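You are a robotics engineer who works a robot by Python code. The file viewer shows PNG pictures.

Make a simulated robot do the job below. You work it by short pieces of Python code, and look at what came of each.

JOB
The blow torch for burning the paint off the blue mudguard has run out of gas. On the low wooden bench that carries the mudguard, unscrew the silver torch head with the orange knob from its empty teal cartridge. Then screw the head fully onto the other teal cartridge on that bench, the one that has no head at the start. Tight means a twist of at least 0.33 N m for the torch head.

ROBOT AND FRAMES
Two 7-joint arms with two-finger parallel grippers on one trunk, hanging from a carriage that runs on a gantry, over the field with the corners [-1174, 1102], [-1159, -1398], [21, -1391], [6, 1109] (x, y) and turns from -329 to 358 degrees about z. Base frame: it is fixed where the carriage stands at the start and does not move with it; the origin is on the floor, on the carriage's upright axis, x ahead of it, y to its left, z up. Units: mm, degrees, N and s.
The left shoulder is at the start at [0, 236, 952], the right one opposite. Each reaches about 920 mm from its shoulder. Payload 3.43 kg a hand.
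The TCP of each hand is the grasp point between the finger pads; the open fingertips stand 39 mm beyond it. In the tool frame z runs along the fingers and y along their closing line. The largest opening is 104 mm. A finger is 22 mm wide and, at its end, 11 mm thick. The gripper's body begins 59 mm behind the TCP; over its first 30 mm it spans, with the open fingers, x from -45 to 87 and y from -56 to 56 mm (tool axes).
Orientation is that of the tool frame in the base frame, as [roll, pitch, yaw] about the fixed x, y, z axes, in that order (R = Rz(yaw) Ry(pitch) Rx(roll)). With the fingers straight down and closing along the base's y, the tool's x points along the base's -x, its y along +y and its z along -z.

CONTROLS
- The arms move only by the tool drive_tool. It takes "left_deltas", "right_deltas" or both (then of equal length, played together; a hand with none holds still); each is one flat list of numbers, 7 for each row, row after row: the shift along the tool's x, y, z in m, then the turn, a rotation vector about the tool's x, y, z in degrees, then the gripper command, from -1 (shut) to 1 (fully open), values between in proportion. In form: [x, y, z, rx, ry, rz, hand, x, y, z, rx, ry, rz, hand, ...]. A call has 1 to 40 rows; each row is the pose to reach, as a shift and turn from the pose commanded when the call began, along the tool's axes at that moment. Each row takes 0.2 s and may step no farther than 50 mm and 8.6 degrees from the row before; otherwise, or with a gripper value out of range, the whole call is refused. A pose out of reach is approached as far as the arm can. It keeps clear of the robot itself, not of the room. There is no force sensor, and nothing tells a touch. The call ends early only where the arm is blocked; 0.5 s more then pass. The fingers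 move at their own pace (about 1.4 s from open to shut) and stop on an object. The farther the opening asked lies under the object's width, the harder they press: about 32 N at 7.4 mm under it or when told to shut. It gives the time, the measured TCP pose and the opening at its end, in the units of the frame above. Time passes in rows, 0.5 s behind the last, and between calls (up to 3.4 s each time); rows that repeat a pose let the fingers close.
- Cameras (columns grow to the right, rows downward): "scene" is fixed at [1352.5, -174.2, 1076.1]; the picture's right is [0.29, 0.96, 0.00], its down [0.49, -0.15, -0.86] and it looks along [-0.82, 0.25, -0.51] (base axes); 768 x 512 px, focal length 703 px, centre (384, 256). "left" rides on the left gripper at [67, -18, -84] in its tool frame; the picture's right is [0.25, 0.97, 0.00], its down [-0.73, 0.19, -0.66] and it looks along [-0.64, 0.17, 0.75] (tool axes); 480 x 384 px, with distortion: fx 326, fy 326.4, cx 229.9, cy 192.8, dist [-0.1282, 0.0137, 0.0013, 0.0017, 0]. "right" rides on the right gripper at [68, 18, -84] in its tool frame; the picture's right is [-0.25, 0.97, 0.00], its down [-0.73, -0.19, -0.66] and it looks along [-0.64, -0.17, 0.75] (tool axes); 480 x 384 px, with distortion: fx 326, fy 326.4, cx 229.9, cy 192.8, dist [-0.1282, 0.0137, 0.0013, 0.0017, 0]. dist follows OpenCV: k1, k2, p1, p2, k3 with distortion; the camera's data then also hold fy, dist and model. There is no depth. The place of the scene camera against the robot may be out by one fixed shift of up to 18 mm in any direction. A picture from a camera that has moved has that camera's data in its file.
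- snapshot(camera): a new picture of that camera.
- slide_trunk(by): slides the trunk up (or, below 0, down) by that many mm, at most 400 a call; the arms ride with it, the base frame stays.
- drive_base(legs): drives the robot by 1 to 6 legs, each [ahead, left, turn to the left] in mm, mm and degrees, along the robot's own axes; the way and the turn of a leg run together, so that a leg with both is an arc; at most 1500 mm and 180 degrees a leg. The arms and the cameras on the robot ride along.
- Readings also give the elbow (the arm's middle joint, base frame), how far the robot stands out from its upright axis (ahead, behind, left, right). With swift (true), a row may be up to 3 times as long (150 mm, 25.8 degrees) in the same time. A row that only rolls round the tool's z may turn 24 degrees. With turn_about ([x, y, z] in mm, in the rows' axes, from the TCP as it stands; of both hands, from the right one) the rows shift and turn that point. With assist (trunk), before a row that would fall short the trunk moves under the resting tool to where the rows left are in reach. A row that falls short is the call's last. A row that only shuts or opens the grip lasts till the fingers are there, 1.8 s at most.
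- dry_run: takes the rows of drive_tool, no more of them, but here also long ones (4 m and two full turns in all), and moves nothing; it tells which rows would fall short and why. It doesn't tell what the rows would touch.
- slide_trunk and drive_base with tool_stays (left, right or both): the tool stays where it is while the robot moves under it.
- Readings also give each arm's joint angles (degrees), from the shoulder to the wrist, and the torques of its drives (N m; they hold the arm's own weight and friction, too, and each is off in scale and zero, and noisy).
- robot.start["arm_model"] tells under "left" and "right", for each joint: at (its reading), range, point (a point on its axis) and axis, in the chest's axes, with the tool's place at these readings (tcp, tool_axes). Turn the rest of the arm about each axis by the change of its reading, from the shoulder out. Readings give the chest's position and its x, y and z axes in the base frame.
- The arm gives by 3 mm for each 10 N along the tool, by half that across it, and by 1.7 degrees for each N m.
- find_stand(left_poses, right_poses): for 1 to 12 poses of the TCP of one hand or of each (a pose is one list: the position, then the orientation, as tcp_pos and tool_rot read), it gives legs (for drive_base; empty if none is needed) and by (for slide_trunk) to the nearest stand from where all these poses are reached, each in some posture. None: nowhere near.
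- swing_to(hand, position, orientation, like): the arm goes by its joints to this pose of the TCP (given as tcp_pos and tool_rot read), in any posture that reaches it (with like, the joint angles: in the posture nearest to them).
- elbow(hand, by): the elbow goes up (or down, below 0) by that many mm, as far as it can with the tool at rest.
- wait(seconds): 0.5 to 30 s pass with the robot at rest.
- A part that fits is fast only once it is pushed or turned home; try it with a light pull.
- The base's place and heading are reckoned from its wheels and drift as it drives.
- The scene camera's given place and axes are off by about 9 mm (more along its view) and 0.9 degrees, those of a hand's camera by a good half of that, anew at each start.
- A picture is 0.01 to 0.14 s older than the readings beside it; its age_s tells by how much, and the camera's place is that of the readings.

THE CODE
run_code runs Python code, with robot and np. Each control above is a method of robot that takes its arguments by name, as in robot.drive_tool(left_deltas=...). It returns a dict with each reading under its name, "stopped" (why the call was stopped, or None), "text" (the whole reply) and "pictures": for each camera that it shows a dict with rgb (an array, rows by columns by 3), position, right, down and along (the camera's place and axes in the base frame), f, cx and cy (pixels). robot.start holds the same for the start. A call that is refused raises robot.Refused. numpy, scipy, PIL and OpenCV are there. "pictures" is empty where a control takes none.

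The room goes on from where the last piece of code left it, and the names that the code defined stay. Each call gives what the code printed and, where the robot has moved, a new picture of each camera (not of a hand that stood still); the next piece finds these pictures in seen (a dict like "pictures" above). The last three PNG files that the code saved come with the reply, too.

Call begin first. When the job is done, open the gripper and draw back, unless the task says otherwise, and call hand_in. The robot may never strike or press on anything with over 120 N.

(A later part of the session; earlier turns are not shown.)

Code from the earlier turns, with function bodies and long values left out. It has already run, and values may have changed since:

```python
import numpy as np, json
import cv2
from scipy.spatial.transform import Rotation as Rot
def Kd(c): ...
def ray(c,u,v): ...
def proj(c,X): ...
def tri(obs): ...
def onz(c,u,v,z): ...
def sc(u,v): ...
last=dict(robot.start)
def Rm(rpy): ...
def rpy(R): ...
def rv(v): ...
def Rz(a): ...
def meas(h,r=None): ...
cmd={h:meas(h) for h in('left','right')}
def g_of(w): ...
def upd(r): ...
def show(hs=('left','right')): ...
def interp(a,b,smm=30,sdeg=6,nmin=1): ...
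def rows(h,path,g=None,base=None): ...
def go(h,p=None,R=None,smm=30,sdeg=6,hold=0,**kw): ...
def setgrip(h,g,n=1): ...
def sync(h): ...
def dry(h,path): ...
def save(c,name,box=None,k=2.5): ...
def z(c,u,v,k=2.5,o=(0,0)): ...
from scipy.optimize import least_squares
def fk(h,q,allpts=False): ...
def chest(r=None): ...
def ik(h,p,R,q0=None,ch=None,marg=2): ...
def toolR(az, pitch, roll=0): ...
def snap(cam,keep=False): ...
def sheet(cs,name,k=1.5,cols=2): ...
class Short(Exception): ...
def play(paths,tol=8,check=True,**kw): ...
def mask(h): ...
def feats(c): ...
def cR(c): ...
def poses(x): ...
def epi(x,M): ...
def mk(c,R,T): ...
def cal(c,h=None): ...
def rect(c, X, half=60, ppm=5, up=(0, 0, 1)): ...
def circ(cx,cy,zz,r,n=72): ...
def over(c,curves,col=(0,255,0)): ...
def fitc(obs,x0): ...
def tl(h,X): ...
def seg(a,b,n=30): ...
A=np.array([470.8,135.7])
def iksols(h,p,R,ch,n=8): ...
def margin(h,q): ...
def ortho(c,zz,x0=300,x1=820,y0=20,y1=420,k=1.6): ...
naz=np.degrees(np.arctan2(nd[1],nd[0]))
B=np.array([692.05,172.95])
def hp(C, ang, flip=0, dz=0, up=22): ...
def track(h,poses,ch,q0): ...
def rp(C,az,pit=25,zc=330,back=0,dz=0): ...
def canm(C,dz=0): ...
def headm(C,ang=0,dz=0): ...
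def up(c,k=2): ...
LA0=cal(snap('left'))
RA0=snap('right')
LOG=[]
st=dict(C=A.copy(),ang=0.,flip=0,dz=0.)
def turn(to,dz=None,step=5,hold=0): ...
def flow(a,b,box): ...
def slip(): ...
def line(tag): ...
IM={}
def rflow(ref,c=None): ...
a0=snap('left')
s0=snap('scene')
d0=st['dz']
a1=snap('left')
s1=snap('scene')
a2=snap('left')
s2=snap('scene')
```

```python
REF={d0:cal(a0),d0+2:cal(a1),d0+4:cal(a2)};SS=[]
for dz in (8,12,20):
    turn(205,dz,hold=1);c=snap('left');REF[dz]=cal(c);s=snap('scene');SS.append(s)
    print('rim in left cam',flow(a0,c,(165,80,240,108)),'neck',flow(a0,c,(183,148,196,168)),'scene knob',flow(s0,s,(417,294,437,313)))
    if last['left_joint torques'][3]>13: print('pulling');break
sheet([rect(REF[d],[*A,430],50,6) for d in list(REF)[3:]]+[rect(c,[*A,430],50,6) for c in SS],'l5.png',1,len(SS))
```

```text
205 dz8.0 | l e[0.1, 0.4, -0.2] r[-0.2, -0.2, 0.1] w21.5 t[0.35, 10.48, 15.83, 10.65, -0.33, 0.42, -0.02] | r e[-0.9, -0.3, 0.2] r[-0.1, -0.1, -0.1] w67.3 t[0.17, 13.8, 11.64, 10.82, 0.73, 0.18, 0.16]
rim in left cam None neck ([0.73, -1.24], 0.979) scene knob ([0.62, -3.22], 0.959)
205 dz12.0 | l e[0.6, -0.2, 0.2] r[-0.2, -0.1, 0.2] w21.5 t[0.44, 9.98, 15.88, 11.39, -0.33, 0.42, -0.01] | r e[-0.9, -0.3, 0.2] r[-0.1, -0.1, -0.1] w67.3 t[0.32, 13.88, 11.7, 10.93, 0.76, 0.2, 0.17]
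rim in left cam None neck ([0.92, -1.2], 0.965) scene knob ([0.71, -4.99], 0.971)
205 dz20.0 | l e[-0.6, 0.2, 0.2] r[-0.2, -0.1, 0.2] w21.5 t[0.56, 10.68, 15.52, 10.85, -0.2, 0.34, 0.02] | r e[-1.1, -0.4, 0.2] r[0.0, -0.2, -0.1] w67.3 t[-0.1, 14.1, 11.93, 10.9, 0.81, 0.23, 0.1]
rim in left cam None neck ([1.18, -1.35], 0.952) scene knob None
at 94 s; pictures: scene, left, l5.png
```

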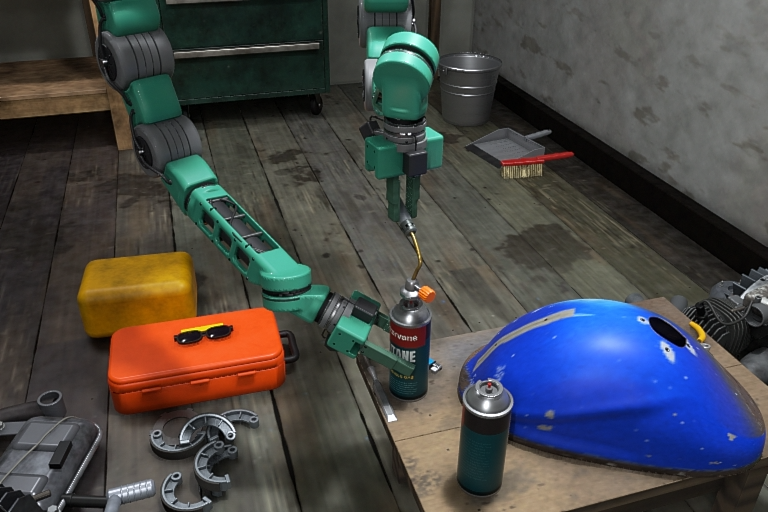

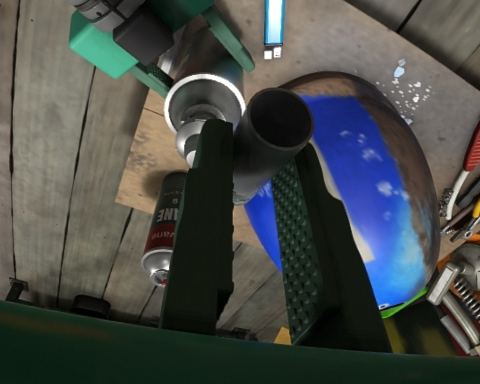

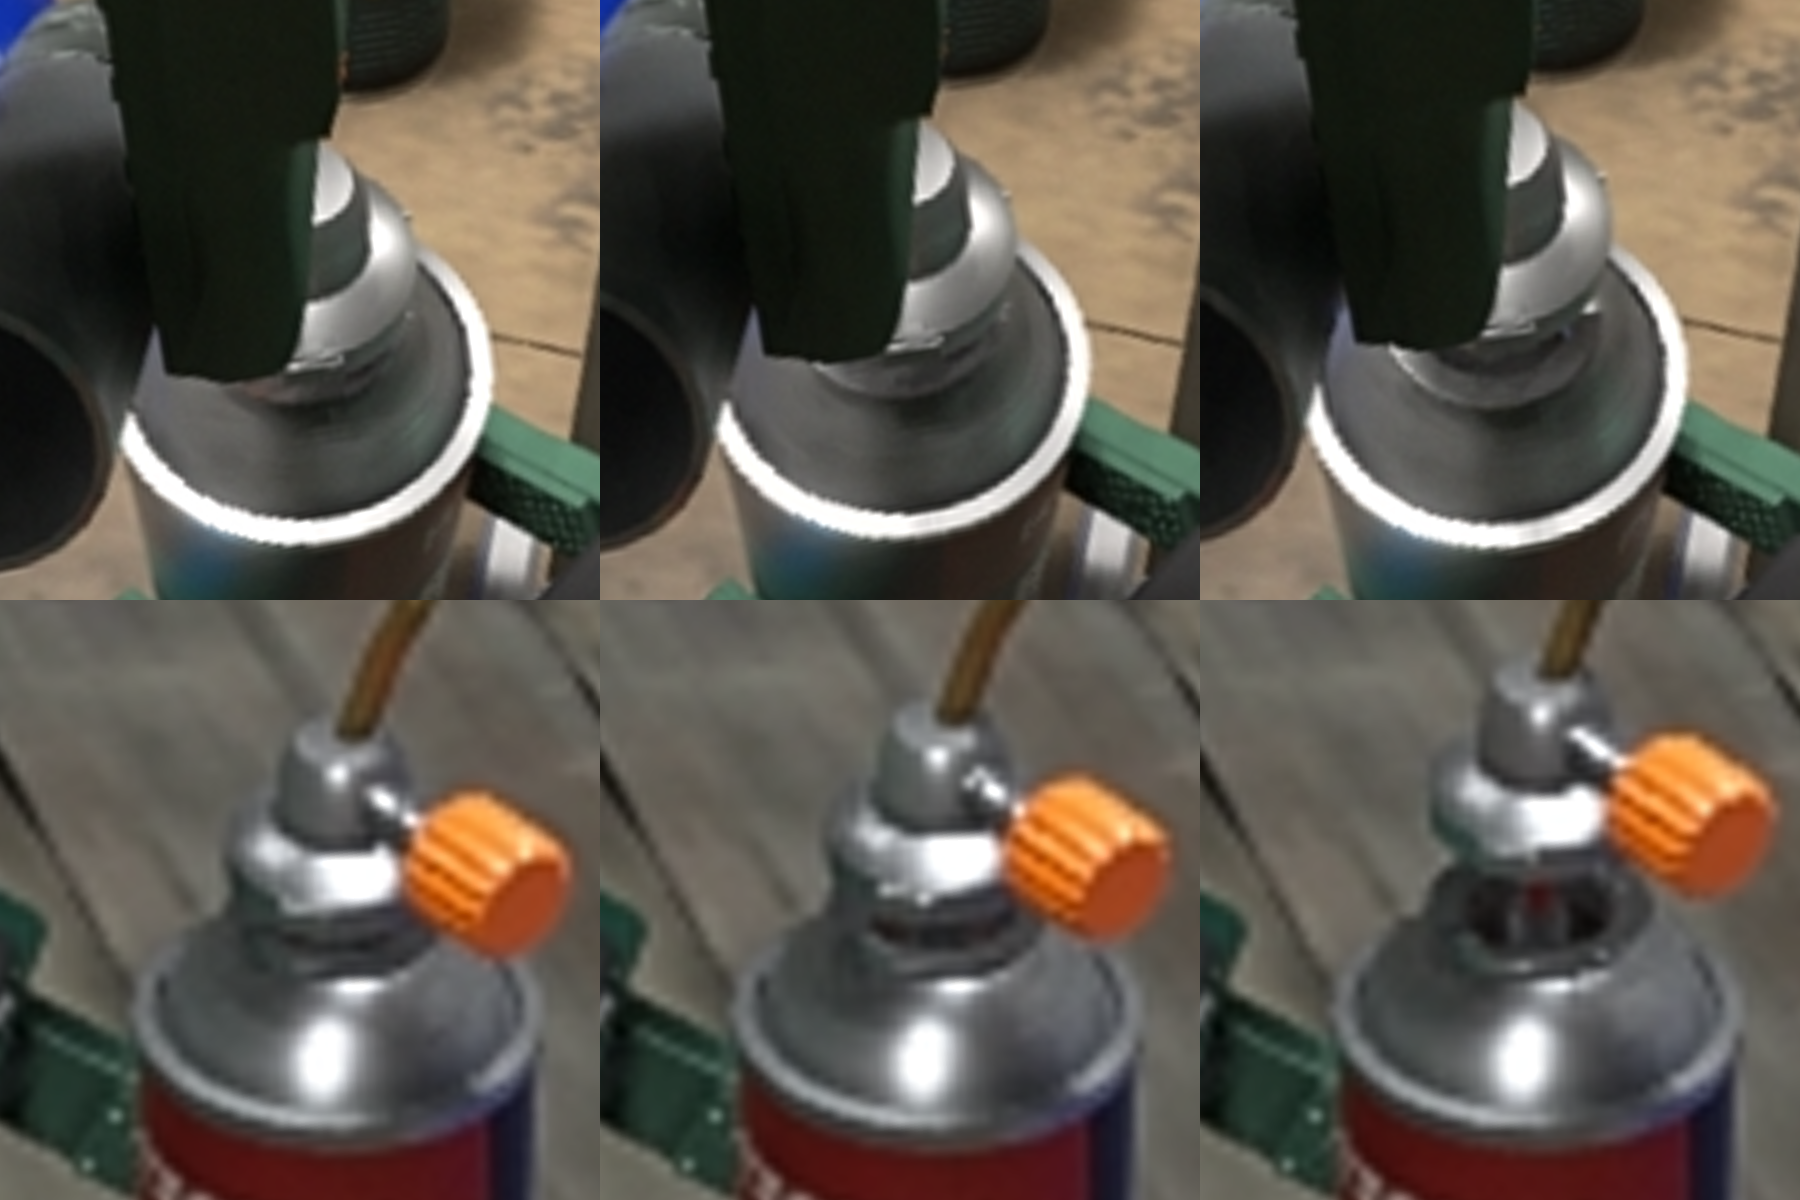

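```python
turn(205,35,hold=1);REF[35]=cal(snap('left'))
turn(205,55,hold=1);REF[55]=cal(snap('left'))
setgrip('right',g_of(66));setgrip('right',g_of(72));setgrip('right',g_of(100))
go('right',*rp(A,60,back=50),smm=12)
go('right',*rp(A,60,back=120,dz=20),smm=20,hold=1);show()
c=cal(snap('right'));cl=cal(snap('left'))
sheet([over(rect(cl,[*A,430],50,7),[circ(*A,407.5,34.5),circ(*A,429.4,18.9)]),rect(c,[*A,460],70,5)],'r4.png',1,2)
```

```text
205 dz35.0 | l e[0.7, 1.9, -0.5] r[-0.2, -0.1, 0.2] w21.5 t[0.15, 10.66, 15.76, 10.99, -0.3, 0.34, 0.02] | r e[-0.9, -0.3, 0.2] r[0.0, -0.2, -0.1] w67.3 t[0.03, 13.02, 11.47, 11.05, 0.93, 0.36, 0.05]
205 dz55.0 | l e[-0.7, 0.9, 1.7] r[-0.1, -0.1, -0.0] w21.5 t[1.23, 9.86, 15.75, 11.36, -0.2, 0.42, -0.08] | r e[-1.0, -0.3, 0.2] r[0.0, -0.2, -0.1] w67.3 t[0.22, 13.14, 11.72, 11.12, 0.77, 0.24, 0.15]
left p [403.1 141.4 612.4] rpy [-179.8    0.1 -169.6] w 21.5 | err [-0.6  1.1  1.4] [-0.18, -0.13, 0.29]
   q [-13.2 -33.5  85.8  64.9 109.6 160.  133. ] tau [0.67, 10.43, 16.26, 10.59, -0.26, 0.39, 0.0] elb [59.7, 221.4, 685.3]
right p [402.3  16.7 357.7] rpy [-179.8   65.3 -119.9] w 100.2 | err [-0.3 -0.9  0.1] [0.22, -0.22, -0.08]
   q [-15.5 -22.2  16.3  81.5  81.9 -50.  -71.4] tau [0.48, 6.77, 9.07, 11.17, 1.08, 0.23, 0.07] elb [-37.8, -246.9, 576.0]
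   clock 101.3 stopped None chest [-0.2, -0.1, 891.0]
at 101 s; pictures: scene, right, left, r4.png
```

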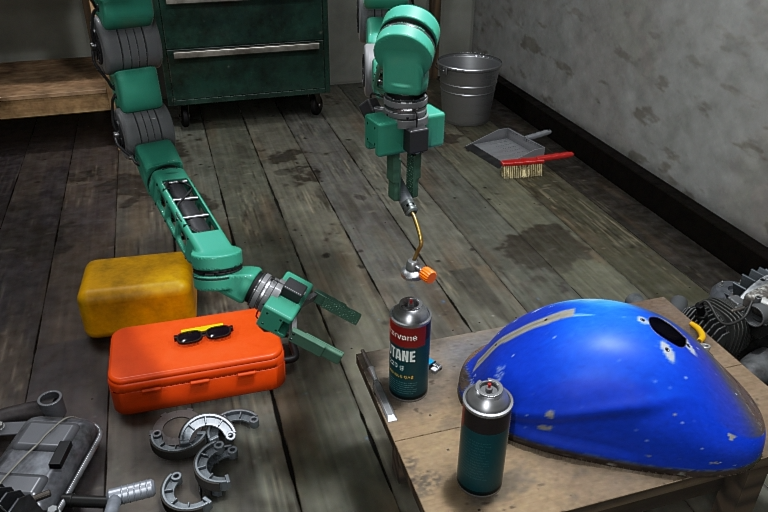

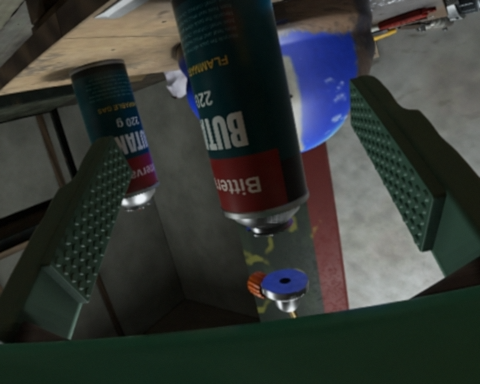

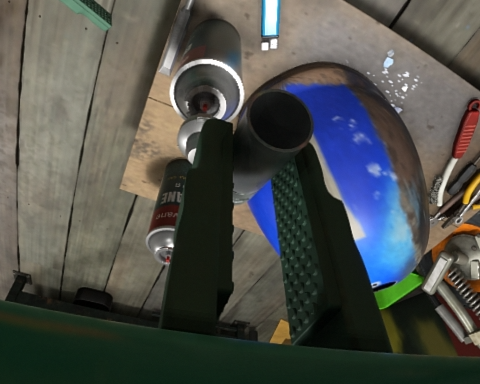

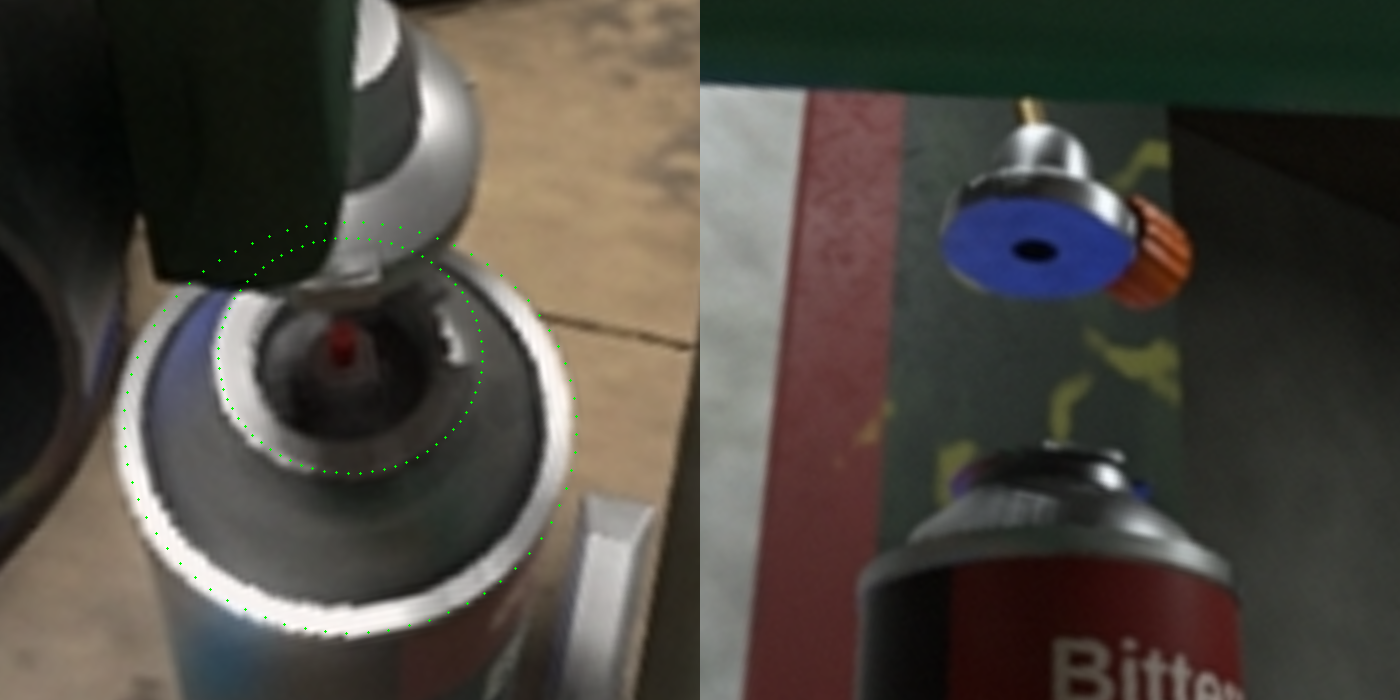

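```python
go('right',*rp(A,60,back=85,dz=75),smm=20,hold=1)
HV=[]
for a in (205,160,115,70,25,-20,-65,-105):
    turn(a,45,step=7,hold=1);c=cal(snap('right'));c['lt']=meas('left');c['lc']=cmd['left'];c['ang']=a;HV.append(c)
    print('    q',last['left_joint angles'])
RH=[rect(c,[*A,475],35,7) for c in HV]
sheet([over(c,[circ(*A,429.4+45,19.3),circ(*A,429.4+45,4)]) for c in RH],'h1.png',1,4)
```

```text
205 dz45.0 | l e[1.2, 0.7, 1.7] r[-0.2, -0.1, 0.3] w21.5 t[0.05, 9.78, 15.95, 11.32, -0.16, 0.21, 0.04] | r e[-0.3, -1.0, 0.1] r[0.1, -0.2, -0.2] w100.2 t[0.32, 8.36, 10.04, 11.33, 1.02, 0.49, 0.08]
    q [-13.2, -32.4, 82.8, 66.5, 110.9, 158.5, 134.3]
160 dz45.0 | l e[-0.6, 0.6, -0.5] r[-0.2, -0.1, -0.0] w21.5 t[0.6, 11.23, 16.84, 11.44, -0.28, 0.37, 0.06] | r e[-0.4, -1.0, -0.0] r[0.1, -0.2, -0.2] w100.2 t[0.27, 8.38, 10.19, 11.21, 0.99, 0.54, 0.07]
    q [-6.4, -31.7, 88.7, 57.5, 117.1, 151.7, 88.5]
115 dz45.0 | l e[-0.3, -0.2, -1.3] r[-0.2, -0.0, 0.1] w21.5 t[0.27, 13.44, 17.31, 11.67, -0.23, 0.39, 0.03] | r e[-0.8, -2.2, -1.3] r[0.0, -0.1, -0.1] w100.2 t[-0.02, 7.77, 10.56, 11.7, 0.86, 0.59, 0.14]
    q [-4.0, -18.8, 87.4, 42.6, 122.9, 144.5, 46.8]
70 dz45.0 | l e[1.4, 1.0, 1.4] r[-0.2, -0.3, -0.0] w21.5 t[-0.08, 16.75, 17.03, 11.39, -0.31, 0.44, -0.03] | r e[-0.6, -2.1, -1.2] r[0.0, -0.2, -0.2] w100.2 t[0.24, 8.17, 10.32, 11.5, 0.94, 0.58, 0.1]
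    q [-6.0, -4.3, 83.4, 28.6, 128.4, 136.9, 9.4]
25 dz45.0 | l e[1.0, 1.1, -0.6] r[0.0, 0.0, 0.3] w21.5 t[0.57, 17.88, 17.36, 11.54, -0.24, 0.38, 0.01] | r e[-0.3, -2.0, -1.1] r[0.2, -0.2, 0.0] w100.2 t[0.26, 8.11, 10.3, 11.49, 0.92, 0.51, 0.11]
    q [-10.9, 3.8, 81.9, 18.7, 132.0, 131.6, -26.8]
-20 dz45.0 | l e[1.8, 0.8, -0.2] r[-0.2, 0.0, 0.2] w21.5 t[0.07, 16.9, 17.37, 11.93, -0.12, 0.26, 0.03] | r e[0.8, -0.8, 0.1] r[0.2, -0.2, 0.0] w100.2 t[0.29, 8.34, 10.15, 11.29, 0.98, 0.44, 0.1]
    q [-16.2, -0.3, 86.7, 18.6, 131.5, 132.6, -67.2]
-65 dz45.0 | l e[3.2, -0.3, 0.6] r[-0.2, 0.1, -0.0] w21.5 t[0.59, 14.84, 16.81, 11.03, -0.16, 0.23, 0.01] | r e[1.0, -0.8, 0.5] r[-0.0, -0.1, -0.2] w100.2 t[0.2, 8.17, 10.2, 11.16, 0.94, 0.52, 0.07]
    q [-19.5, -12.8, 88.5, 34.4, 124.5, 142.3, -116.0]
-105 dz45.0 | l e[0.8, -0.3, 0.0] r[-0.1, 0.0, 0.1] w21.5 t[0.23, 12.06, 17.07, 11.5, -0.19, 0.28, 0.03] | r e[0.7, -0.9, -0.2] r[0.1, -0.0, -0.0] w100.2 t[0.18, 8.36, 11.06, 11.68, 1.04, 0.6, 0.08]
    q [-19.1, -27.1, 92.2, 47.9, 119.5, 148.8, -161.3]
at 118 s; pictures: scene, right, left, h1.png
```

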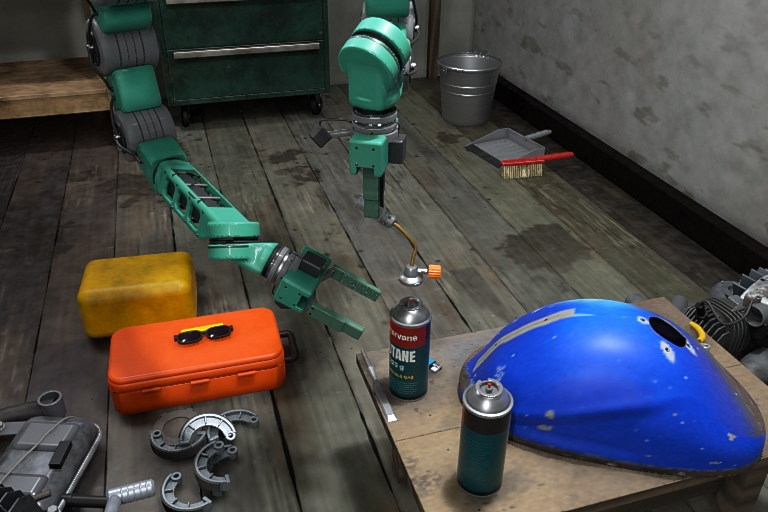

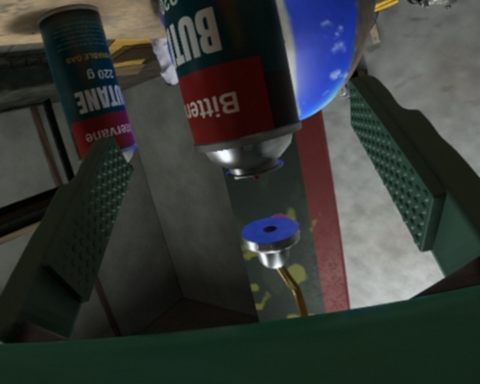

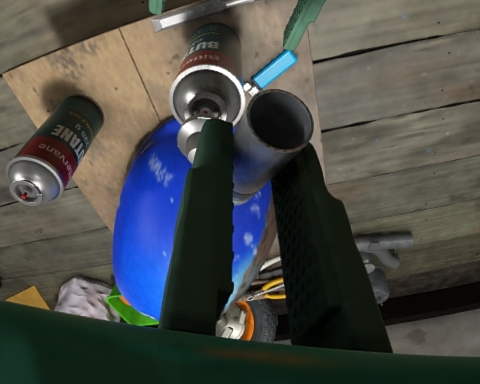

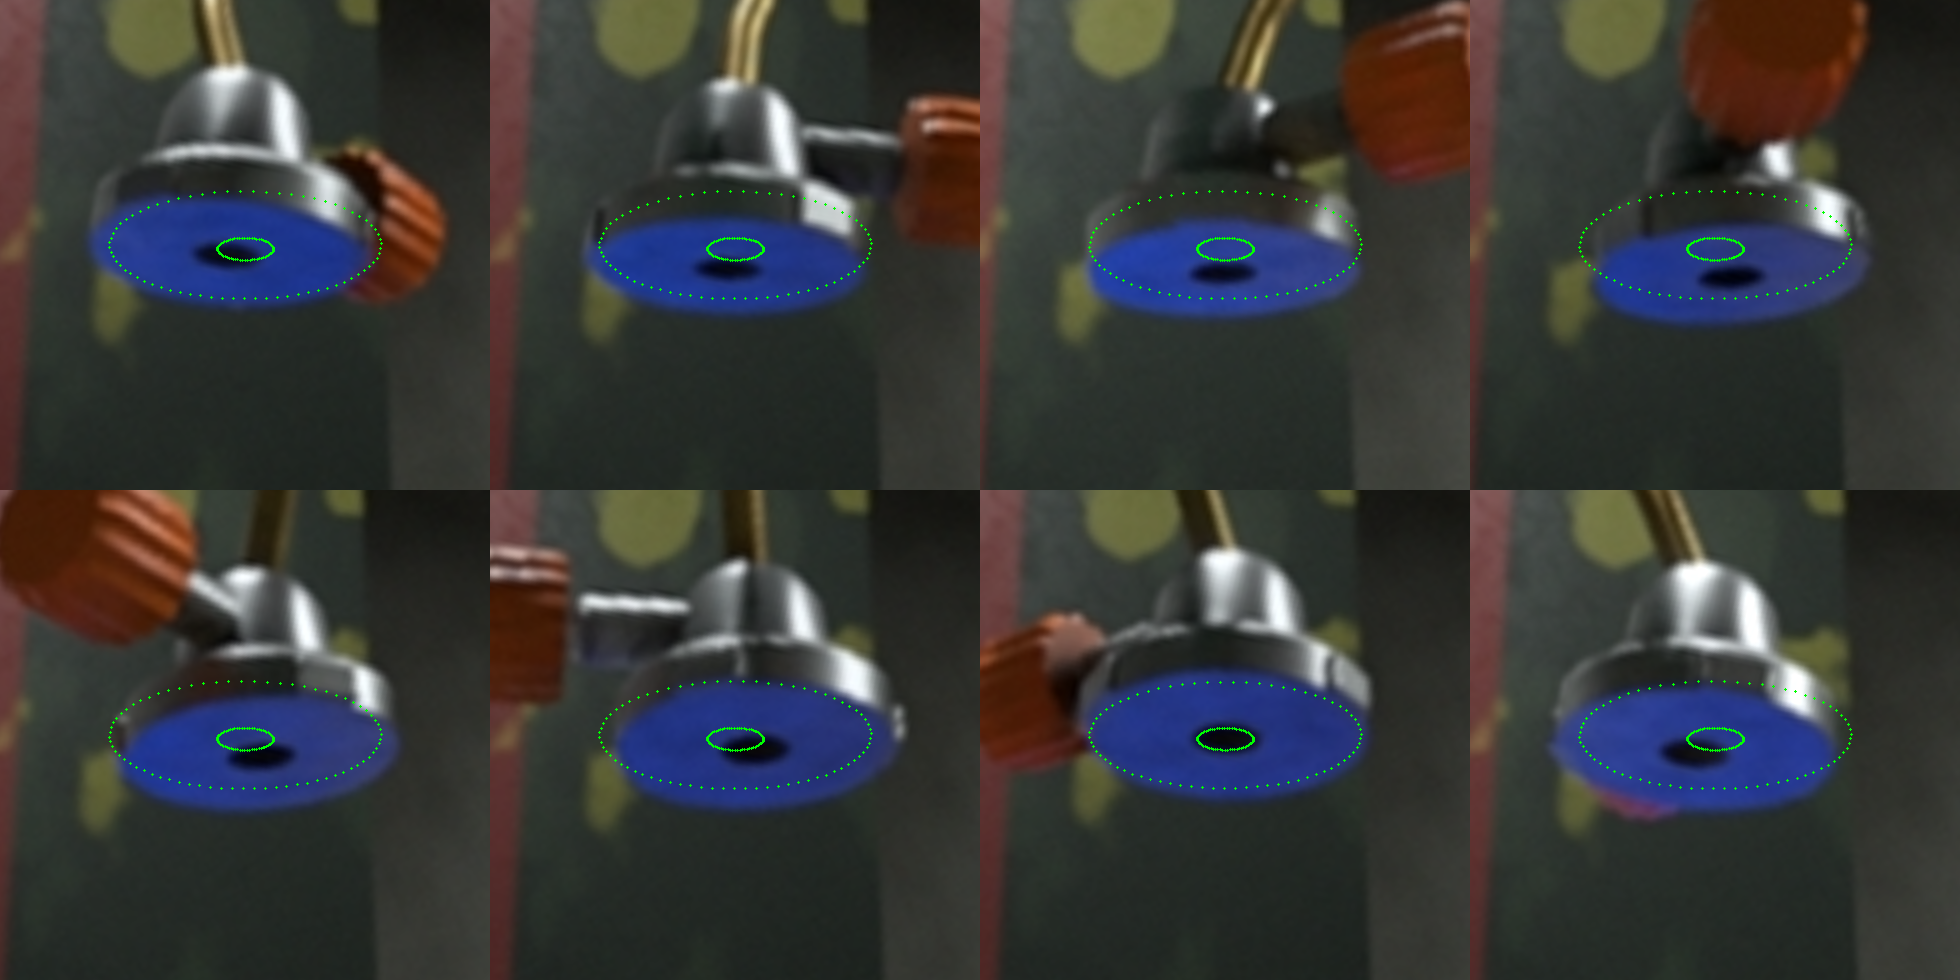

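```python
def blue_edges(c):
    im=c['rgb'].astype(float);m=((im[...,2]-np.maximum(im[...,0],im[...,1]))>32).astype(np.uint8)
    n,lab,stt,cen=cv2.connectedComponentsWithStats(m);i=1+np.argmax(stt[1:,4])
    cs,hi=cv2.findContours((lab==i).astype(np.uint8),cv2.RETR_CCOMP,cv2.CHAIN_APPROX_NONE)
    cs=sorted(cs,key=cv2.contourArea,reverse=True)
    return cs[0][:,0].astype(float),np.array(cv2.fitEllipse(cs[1])[0])
def fithead(HV,RH,key='lc',off0=None):
    E=[blue_edges(c) for c in RH]
    def model(x,c):
        p,R=c[key];cen=p+R@x[:3]+np.r_[x[6:8],0];Rh=R@rv([x[3],x[4],0]);return cen,Rh
    def f(x):
        out=[]
        for c,vc,(e,hc) in zip(HV,RH,E):
            cen,Rh=model(x,c);out+=list((proj(vc,cen)[0]-hc)/7)
            a=np.linspace(0,2*np.pi,200);cc=proj(vc,cen+x[5]*(np.outer(np.cos(a),Rh[:,0])+np.outer(np.sin(a),Rh[:,1])))
            cc=cc-proj(vc,cen)[0]+hc
            d=np.linalg.norm(e[::12,None]-cc[None],axis=2)
            cc32=cc.astype('f4');out+=[cv2.pointPolygonTest(cc32,(float(u),float(v)),True)/7 for u,v in e[::12]]
        return np.r_[out,x[6:8]*0.3]
    p,R=HV[0][key];x0=np.r_[R.T@(np.r_[A,429.4+45]-p),0,0,19.5,0,0]
    s=least_squares(f,x0,diff_step=None,x_scale=1,loss='soft_l1',f_scale=.3,jac=lambda x:np.stack([(f(x+.05*np.eye(8)[i])-f(x-.05*np.eye(8)[i]))/.1 for i in range(8)],1))
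    print('nominal',x0[:3],'fit',np.round(s.x,2).tolist())
    print([np.round((proj(vc,model(s.x,c)[0])[0]-hc)/7,1).tolist() for c,vc,(e,hc) in zip(HV,RH,E)])
    return s.x
xh=fithead(HV,RH,'lc');xh2=fithead(HV,RH,'lt')
now=snap('left')
ims=[LA0,IM[180],a0,a2,REF[20],REF[55],now]
def crop(c,box=(165,75,330,215),k=3):
    im=c['rgb'][box[1]:box[3],box[0]:box[2]];im=(255*(im/255.)**.6).astype(np.uint8);im=cv2.resize(im,None,fx=k,fy=k,interpolation=cv2.INTER_CUBIC)
    for g in range(0,500,45): im[g:g+1,::3]=(255,255,0);im[::3,g:g+1]=(255,255,0)
    return im
sheet([crop(c) for c in ims],'h2.png',1,4)
```

```text
nominal [-65.3 -16.3 126.6] fit [-63.14, -14.46, 127.83, -3.08, 2.16, 19.88, 0.17, -0.04]
[[-0.1, 0.2], [-1.0, -0.9], [0.1, -1.1], [-0.5, -2.0], [0.6, -1.2], [-0.6, -1.1], [0.0, 0.1], [1.4, -1.8]]
nominal [-63.6 -16.7 128.5] fit [-63.8, -13.89, 128.03, -3.08, 2.17, 19.95, -0.71, 0.71]
[[-0.2, -0.4], [-1.9, -0.3], [0.1, -0.2], [0.4, -2.7], [-0.3, -0.3], [-1.2, -0.3], [1.0, 0.5], [0.3, -1.2]]
at 118 s; pictures: h2.png
```

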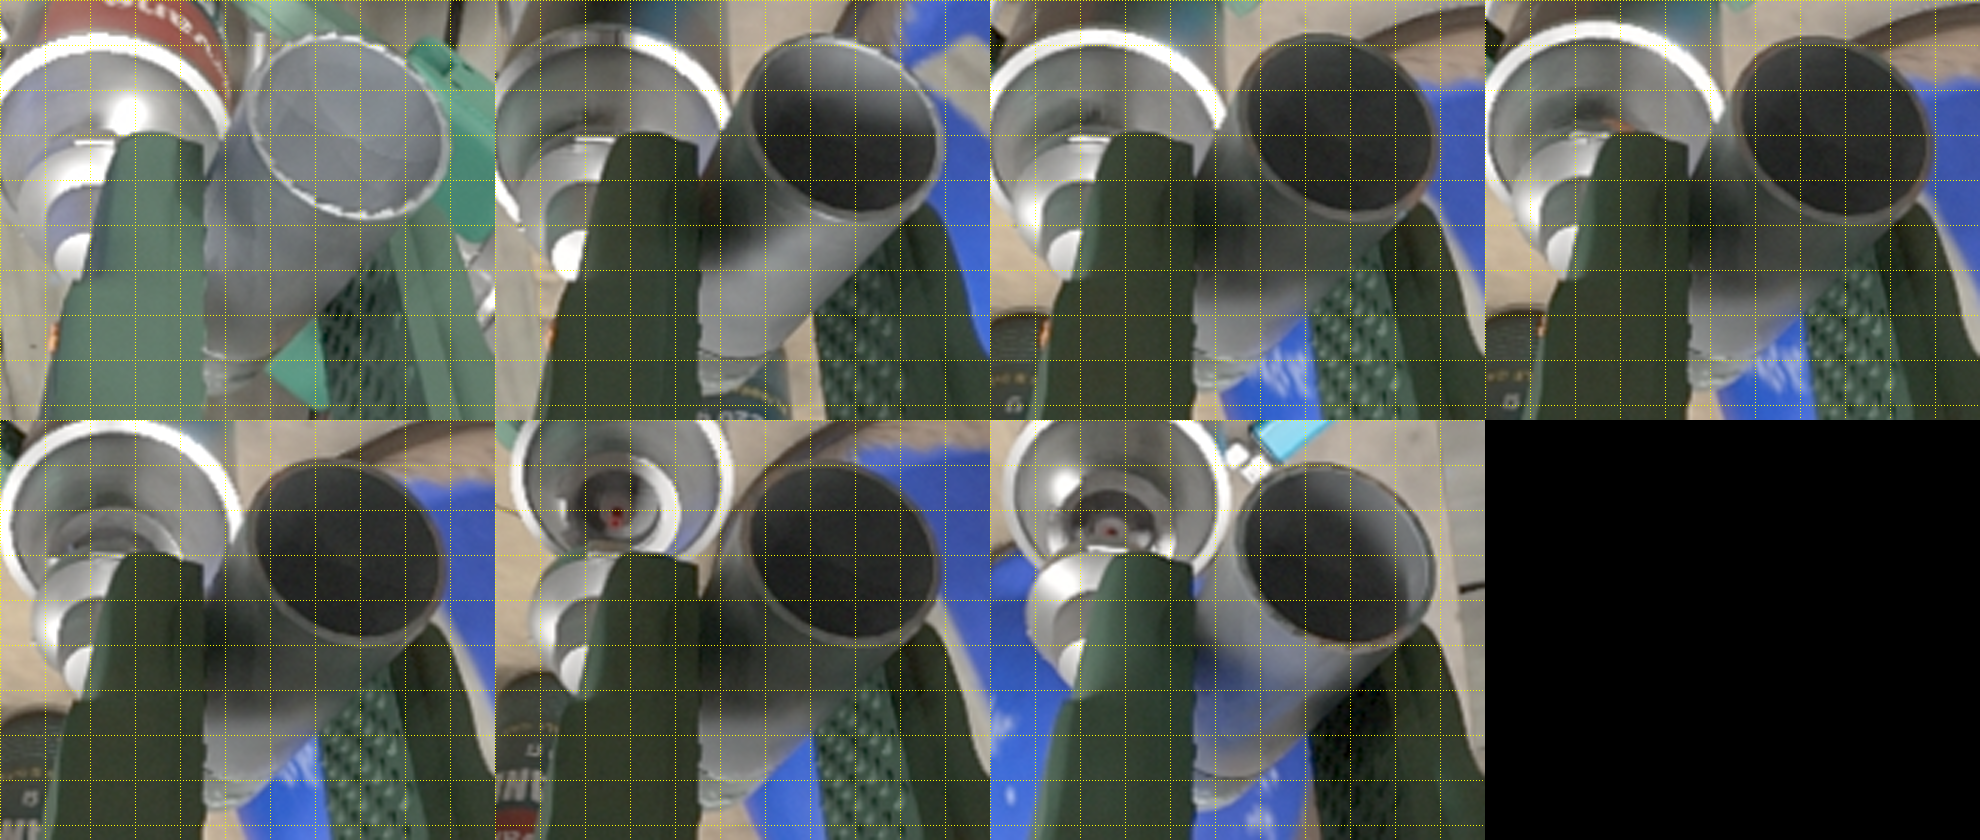

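View /workdir/runs/start0/h2.png

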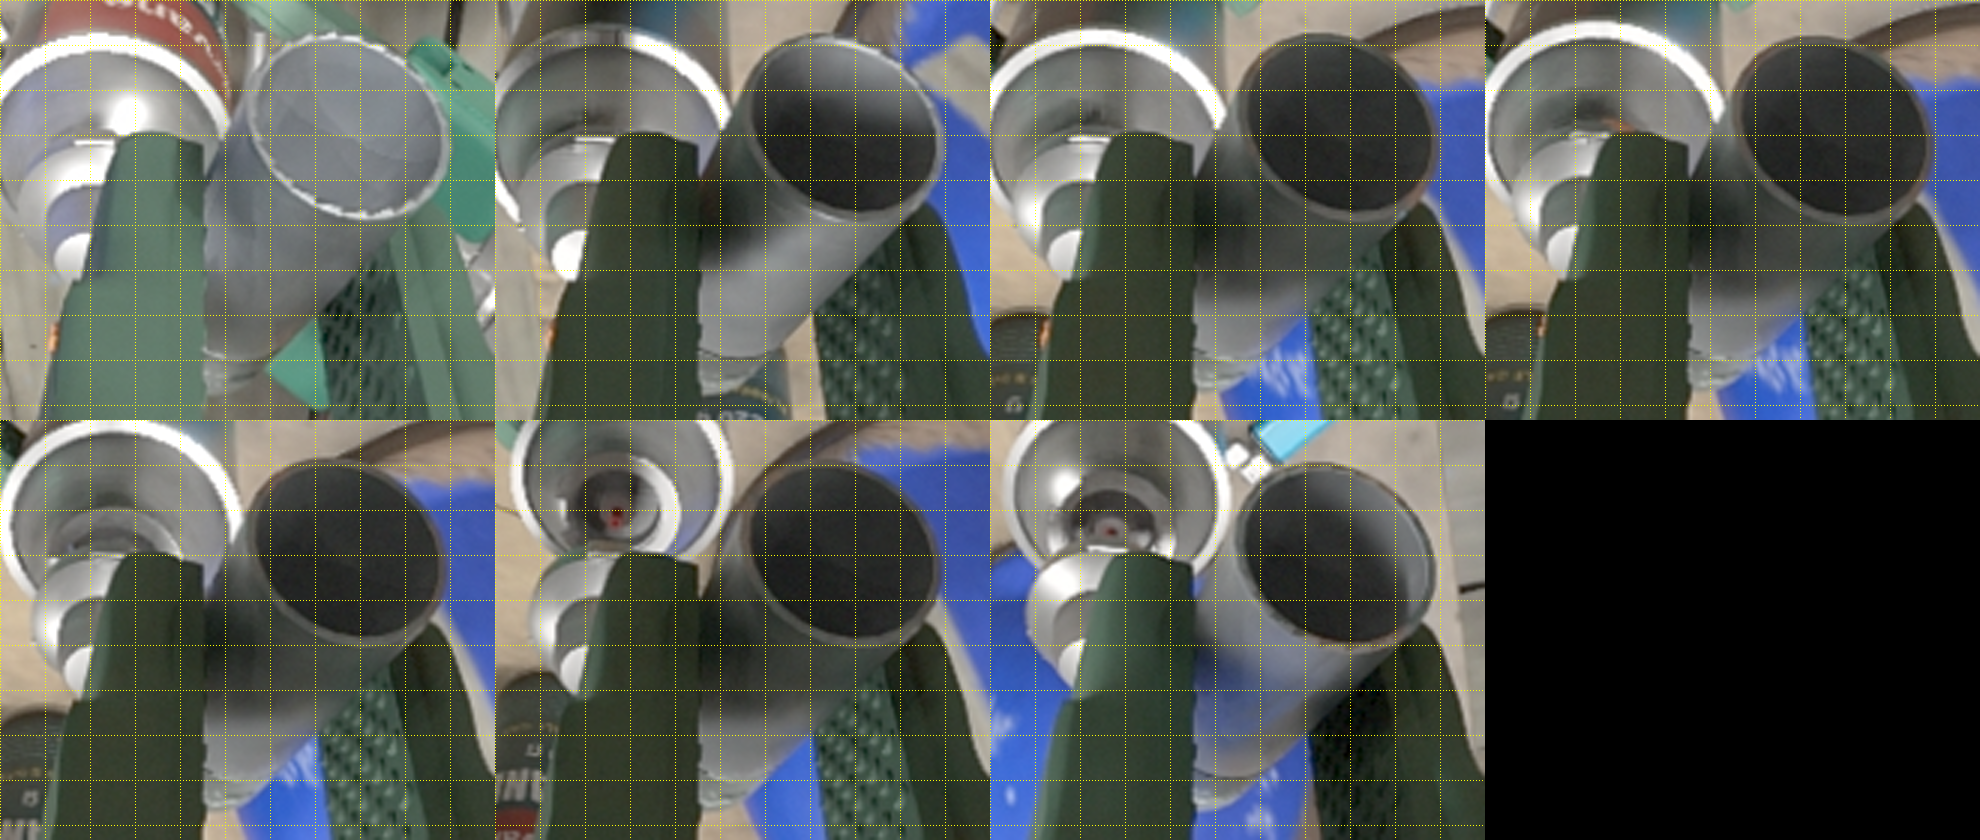

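```python
OT=np.array([-63.3,-14.3,128.3]);RTH=rv([-2.1,1.5,0])
def hq(C,ang,zz):
    R=toolR(naz+ang+180,90)@RTH.T
    return np.r_[C,zz]-R@OT,R
W=np.array([585.,132.])
for y,cz in ((0,840),(60,840),(100,840),(140,840)):
    ch=(np.array([5,y,cz*1.]),np.eye(3))
    o=track('right',[rp(W,60),rp(W,60,dz=20),rp(B,45,dz=20),rp(B,45),rp(B,50),rp(B,55)],ch,[-27,10,15,50,80,-36,-73])
    print('y',y);[print('  R',np.round(q),round(e,1)) for q,e in o]
    o=track('left',[hq(W,a,430) for a in range(215,-116,-55)],ch,[-13,0,60,50,120,145,150])
    [print('  L',np.round(q),round(e,1)) for q,e in o]
```

```text
y 0
  R [-21.  15.  15.  44.  80. -44. -71.] 0.0
  R [-21.  12.  18.  48.  76. -45. -65.] 0.0
  R [-26.  57. -13.  19.  99. -20. -97.] 8.1
  R [ -26.   56.  -13.   19.  102.  -19. -101.] 19.0
  R [-25.  56. -13.  19.  98. -25. -97.] 24.3
  R [-23.  56. -13.  19.  96. -31. -95.] 31.0
  L [-12.  -1.  65.  52. 120. 150. 151.] 0.0
  L [ -4.   1.  76.  32. 128. 141.  96.] 0.0
  L [ -3.  25.  65.  11. 135. 130.  46.] 0.0
  L [ -7.  47.  29.  26. 131. 133.  -6.] 0.0
  L [-14.  46.  29.  28. 130. 132. -55.] 0.0
  L [ -17.   23.   57.   26.  128.  133. -107.] 0.0
  L [ -15.   -1.   82.   27.  130.  134. -164.] 0.0
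y 60
  R [-15.  10.  16.  51.  81. -51. -70.] 0.0
  R [-15.   8.  18.  54.  79. -53. -65.] 0.0
  R [-20.  38.   3.  28.  81. -27. -77.] 0.0
  R [ -20.   54.  -12.   19.  103.  -26. -101.] 0.2
  R [-19.  55. -13.  19. 100. -32. -98.] 6.8
  R [-18.  55. -13.  19.  97. -38. -96.] 14.7
  L [-18.   4.  61.  51. 120. 149. 158.] 0.0
  L [-11.   4.  77.  28. 130. 138. 104.] 0.0
  L [ -9.  28.  63.  10. 136. 129.  53.] 0.0
  L [-12.  52.  22.  27. 132. 131.   0.] 0.0
  L [-18.  54.  21.  25. 132. 127. -47.] 0.0
  L [ -23.   31.   50.   25.  130.  131. -101.] 0.0
  L [ -22.    5.   78.   24.  131.  132. -157.] 0.0
y 100
  R [-10.   8.  16.  53.  83. -57. -70.] 0.0
  R [-10.   6.  18.  57.  81. -58. -65.] 0.0
  R [-17.  32.   6.  35.  77. -32. -72.] 0.0
  R [-17.  38.   0.  30.  87. -30. -83.] 0.0
  R [-15.  47.  -7.  24.  94. -37. -91.] 0.0
  R [-14.  55. -13.  19.  98. -42. -96.] 6.5
  L [-22.   9.  54.  53. 119. 149. 161.] 0.0
  L [-15.   7.  75.  26. 131. 136. 109.] 0.0
  L [-12.  30.  51.  23. 132. 135.  53.] 0.0
  L [-16.  58.  16.  26. 134. 128.   5.] 0.0
  L [-22.  63.  10.  26. 135. 124. -42.] 0.0
  L [-26.  38.  38.  29. 129. 132. -98.] 0.0
  L [ -25.   11.   72.   23.  131.  131. -153.] 0.0
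y 140
  R [ -5.   7.  17.  54.  85. -62. -70.] 0.0
  R [ -5.   5.  18.  58.  83. -63. -66.] 0.0
  R [-13.  27.   9.  38.  77. -37. -70.] 0.0
  R [-13.  32.   5.  33.  84. -35. -79.] 0.0
  R [-11.  39.  -2.  30.  89. -41. -84.] 0.0
  R [-10.  54. -13.  19.  98. -47. -95.] 0.4
  L [-26.  16.  45.  55. 118. 150. 164.] 0.0
  L [-19.  11.  68.  30. 130. 138. 112.] 0.0
  L [-16.  34.  44.  27. 131. 135.  56.] 0.0
  L [-19.  68.   1.  30. 136. 126.  10.] 0.0
  L [-25.  84. -12.  19. 141. 112. -32.] 0.4
  L [-29. 103. -26.   2. 148.  98. -75.] 24.1
  L [ -29.  102.  -26.    2.  147.  103. -133.] 81.6
at 118 s; pictures: none, as the robot has not moved
```

```python
go('right',[400,-110,450],toolR(55,25,0),smm=25)
def orbit(C0,C1,a0_,a1_,z0,z1,step=7,smm=20):
    n=int(max(1,np.ceil(abs(a1_-a0_)/step),np.ceil(np.linalg.norm(np.r_[C1-C0,z1-z0])/smm)))
    return [hq(C0+(C1-C0)*t,a0_+(a1_-a0_)*t,z0+(z1-z0)*t) for t in np.arange(1,n+1)/n]
CP=np.array([520,200.])
play({'left':[hq(A,-105,480)]+orbit(A,CP,-105,60,480,520)})
show()
dzs=845-last['chest position'][2]
r=upd(robot.slide_trunk(by=float(dzs)))
for h in cmd: cmd[h]=(cmd[h][0]+[0,0,dzs],cmd[h][1])
show()
```

```text
left p [580.3 233.4 644.6] rpy [-178.     1.6   45. ] w 21.5 | err [-0.2 -0.4 -1.4] [-0.14, -0.0, -0.13]
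   q [ -0.3  22.4  60.1  29.1 116.6 151.5 -18. ] tau [0.01, 20.96, 16.94, 10.98, -0.27, 0.26, -0.03] elb [227.9, 237.1, 757.8]
right p [ 401.  -111.6  449.7] rpy [ 179.9   65.  -125.2] w 100.2 | err [ 1.  -1.6 -0.3] [0.02, 0.03, -0.11]
   q [  6.8 -36.6  27.8  96.3  84.2 -74.9 -58.7] tau [0.18, 5.02, 9.22, 11.28, 1.25, 0.61, 0.07] elb [-83.0, -225.7, 593.7]
   clock 125.4 stopped None chest [0.6, -1.0, 889.2]
left p [581.7 234.2 601.8] rpy [-178.     1.6   45. ] w 21.5 | err [1.2 0.4 0. ] [-0.14, -0.0, -0.13]
   q [ -0.3  22.3  59.8  29.5 116.6 151.5 -17.9] tau [0.6, 20.33, 16.72, 11.49, -0.17, 0.31, 0.04] elb [228.3, 237.4, 710.9]
right p [ 400.8 -111.3  406. ] rpy [ 179.9   65.1 -125. ] w 100.2 | err [ 0.8 -1.3  0.2] [0.11, -0.02, 0.09]
   q [  6.8 -36.4  27.5  96.2  84.2 -74.7 -59. ] tau [0.23, 4.94, 8.77, 10.95, 1.23, 0.49, 0.1] elb [-81.4, -229.2, 552.0]
   clock 126.6 stopped None chest [-0.5, 1.4, 847.1]
at 127 s; pictures: scene, right, left
```

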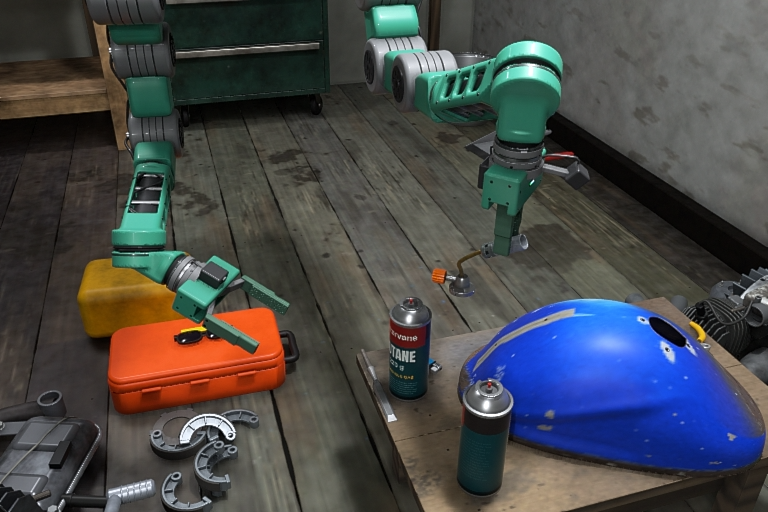

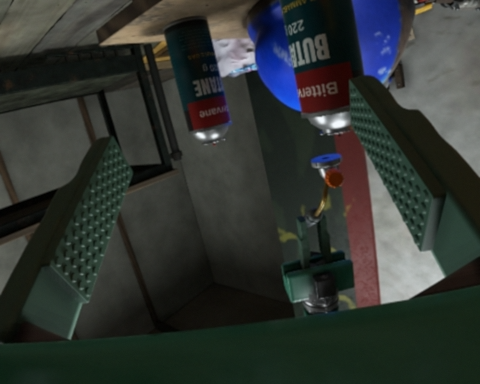

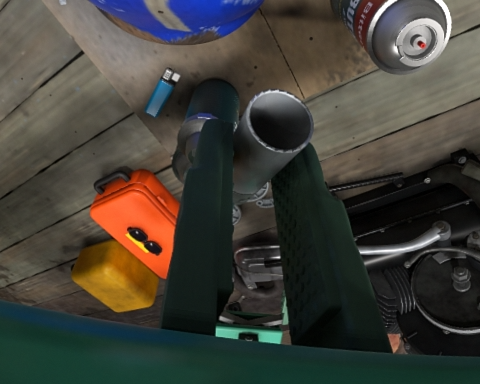

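```python
before={h:meas(h) for h in cmd};b0=np.array(last['robot x, y, heading'])
r=upd(robot.drive_base(legs=[[0,80,0]]));print(r['text'])
b1=np.array(last['robot x, y, heading']);db=b1-b0;print(db)
for h in cmd:
    Rd=Rz(db[2]);cmd[h]=(Rd@(cmd[h][0]-np.r_[b0[:2],0])+np.r_[b1[:2],0],Rd@cmd[h][1])
show()
cl=cal(snap('left'));cr=cal(snap('right'))
def bare(C,dz=0): return [circ(*C,407.5+dz,34.5),circ(*C,429.4+dz,18.9),circ(*C,435.5+dz,2,12)]
sheet([over(rect(c,[*C,425],50,6),bare(C)) for c in (cl,cr) for C in (A,B)],'d1.png',1,2)
```

```text
clock: 128.3
left_tcp_pos: [580.6, 311.4, 600.8]
left_tool_rot: [-178.0, 1.7, 45.0]
left_grip_width: 21.5
left_joint angles: [-0.3, 22.3, 59.8, 29.5, 116.7, 151.5, -17.9]
left_joint torques: [0.42, 20.98, 17.22, 11.54, -0.36, 0.28, 0.04]
left_elbow: [229.3, 314.0, 712.9]
right_tcp_pos: [399.7, -33.1, 406.5]
right_tool_rot: [-180.0, 65.0, -125.0]
right_grip_width: 100.2
right_joint angles: [6.8, -36.4, 27.5, 96.3, 84.2, -74.7, -58.9]
right_joint torques: [0.62, 4.48, 9.02, 11.18, 1.32, 0.41, 0.11]
right_elbow: [-81.7, -145.7, 549.4]
trunk travel left (down, up): [-20.0, 620.0]
robot x, y, heading: [-1.4, 81.0, -0.1]
stands out: [653.0, 174.0, 319.0, 328.0]
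chest position: [-0.4, 78.8, 846.0]
chest axes: [[1.0, -0.0001, -0.0001], [0.0001, 1.0, -0.0008], [0.0001, 0.0008, 1.0]]
[-4.4 78.3 -0.1]
left p [580.6 311.4 600.8] rpy [-178.     1.7   45. ] w 21.5 | err [ 4.1  0.3 -1. ] [-0.21, 0.07, -0.03]
   q [ -0.3  22.3  59.8  29.5 116.7 151.5 -17.9] tau [0.42, 20.98, 17.22, 11.54, -0.36, 0.28, 0.04] elb [229.3, 314.0, 712.9]
right p [399.7 -33.1 406.5] rpy [-180.   65. -125.] w 100.2 | err [ 4.3 -0.7  0.7] [-0.0, -0.0, 0.1]
   q [  6.8 -36.4  27.5  96.3  84.2 -74.7 -58.9] tau [0.62, 4.48, 9.02, 11.18, 1.32, 0.41, 0.11] elb [-81.7, -145.7, 549.4]
   clock 128.3 stopped None chest [-0.4, 78.8, 846.0]
at 128 s; pictures: scene, right, left, d1.png
```

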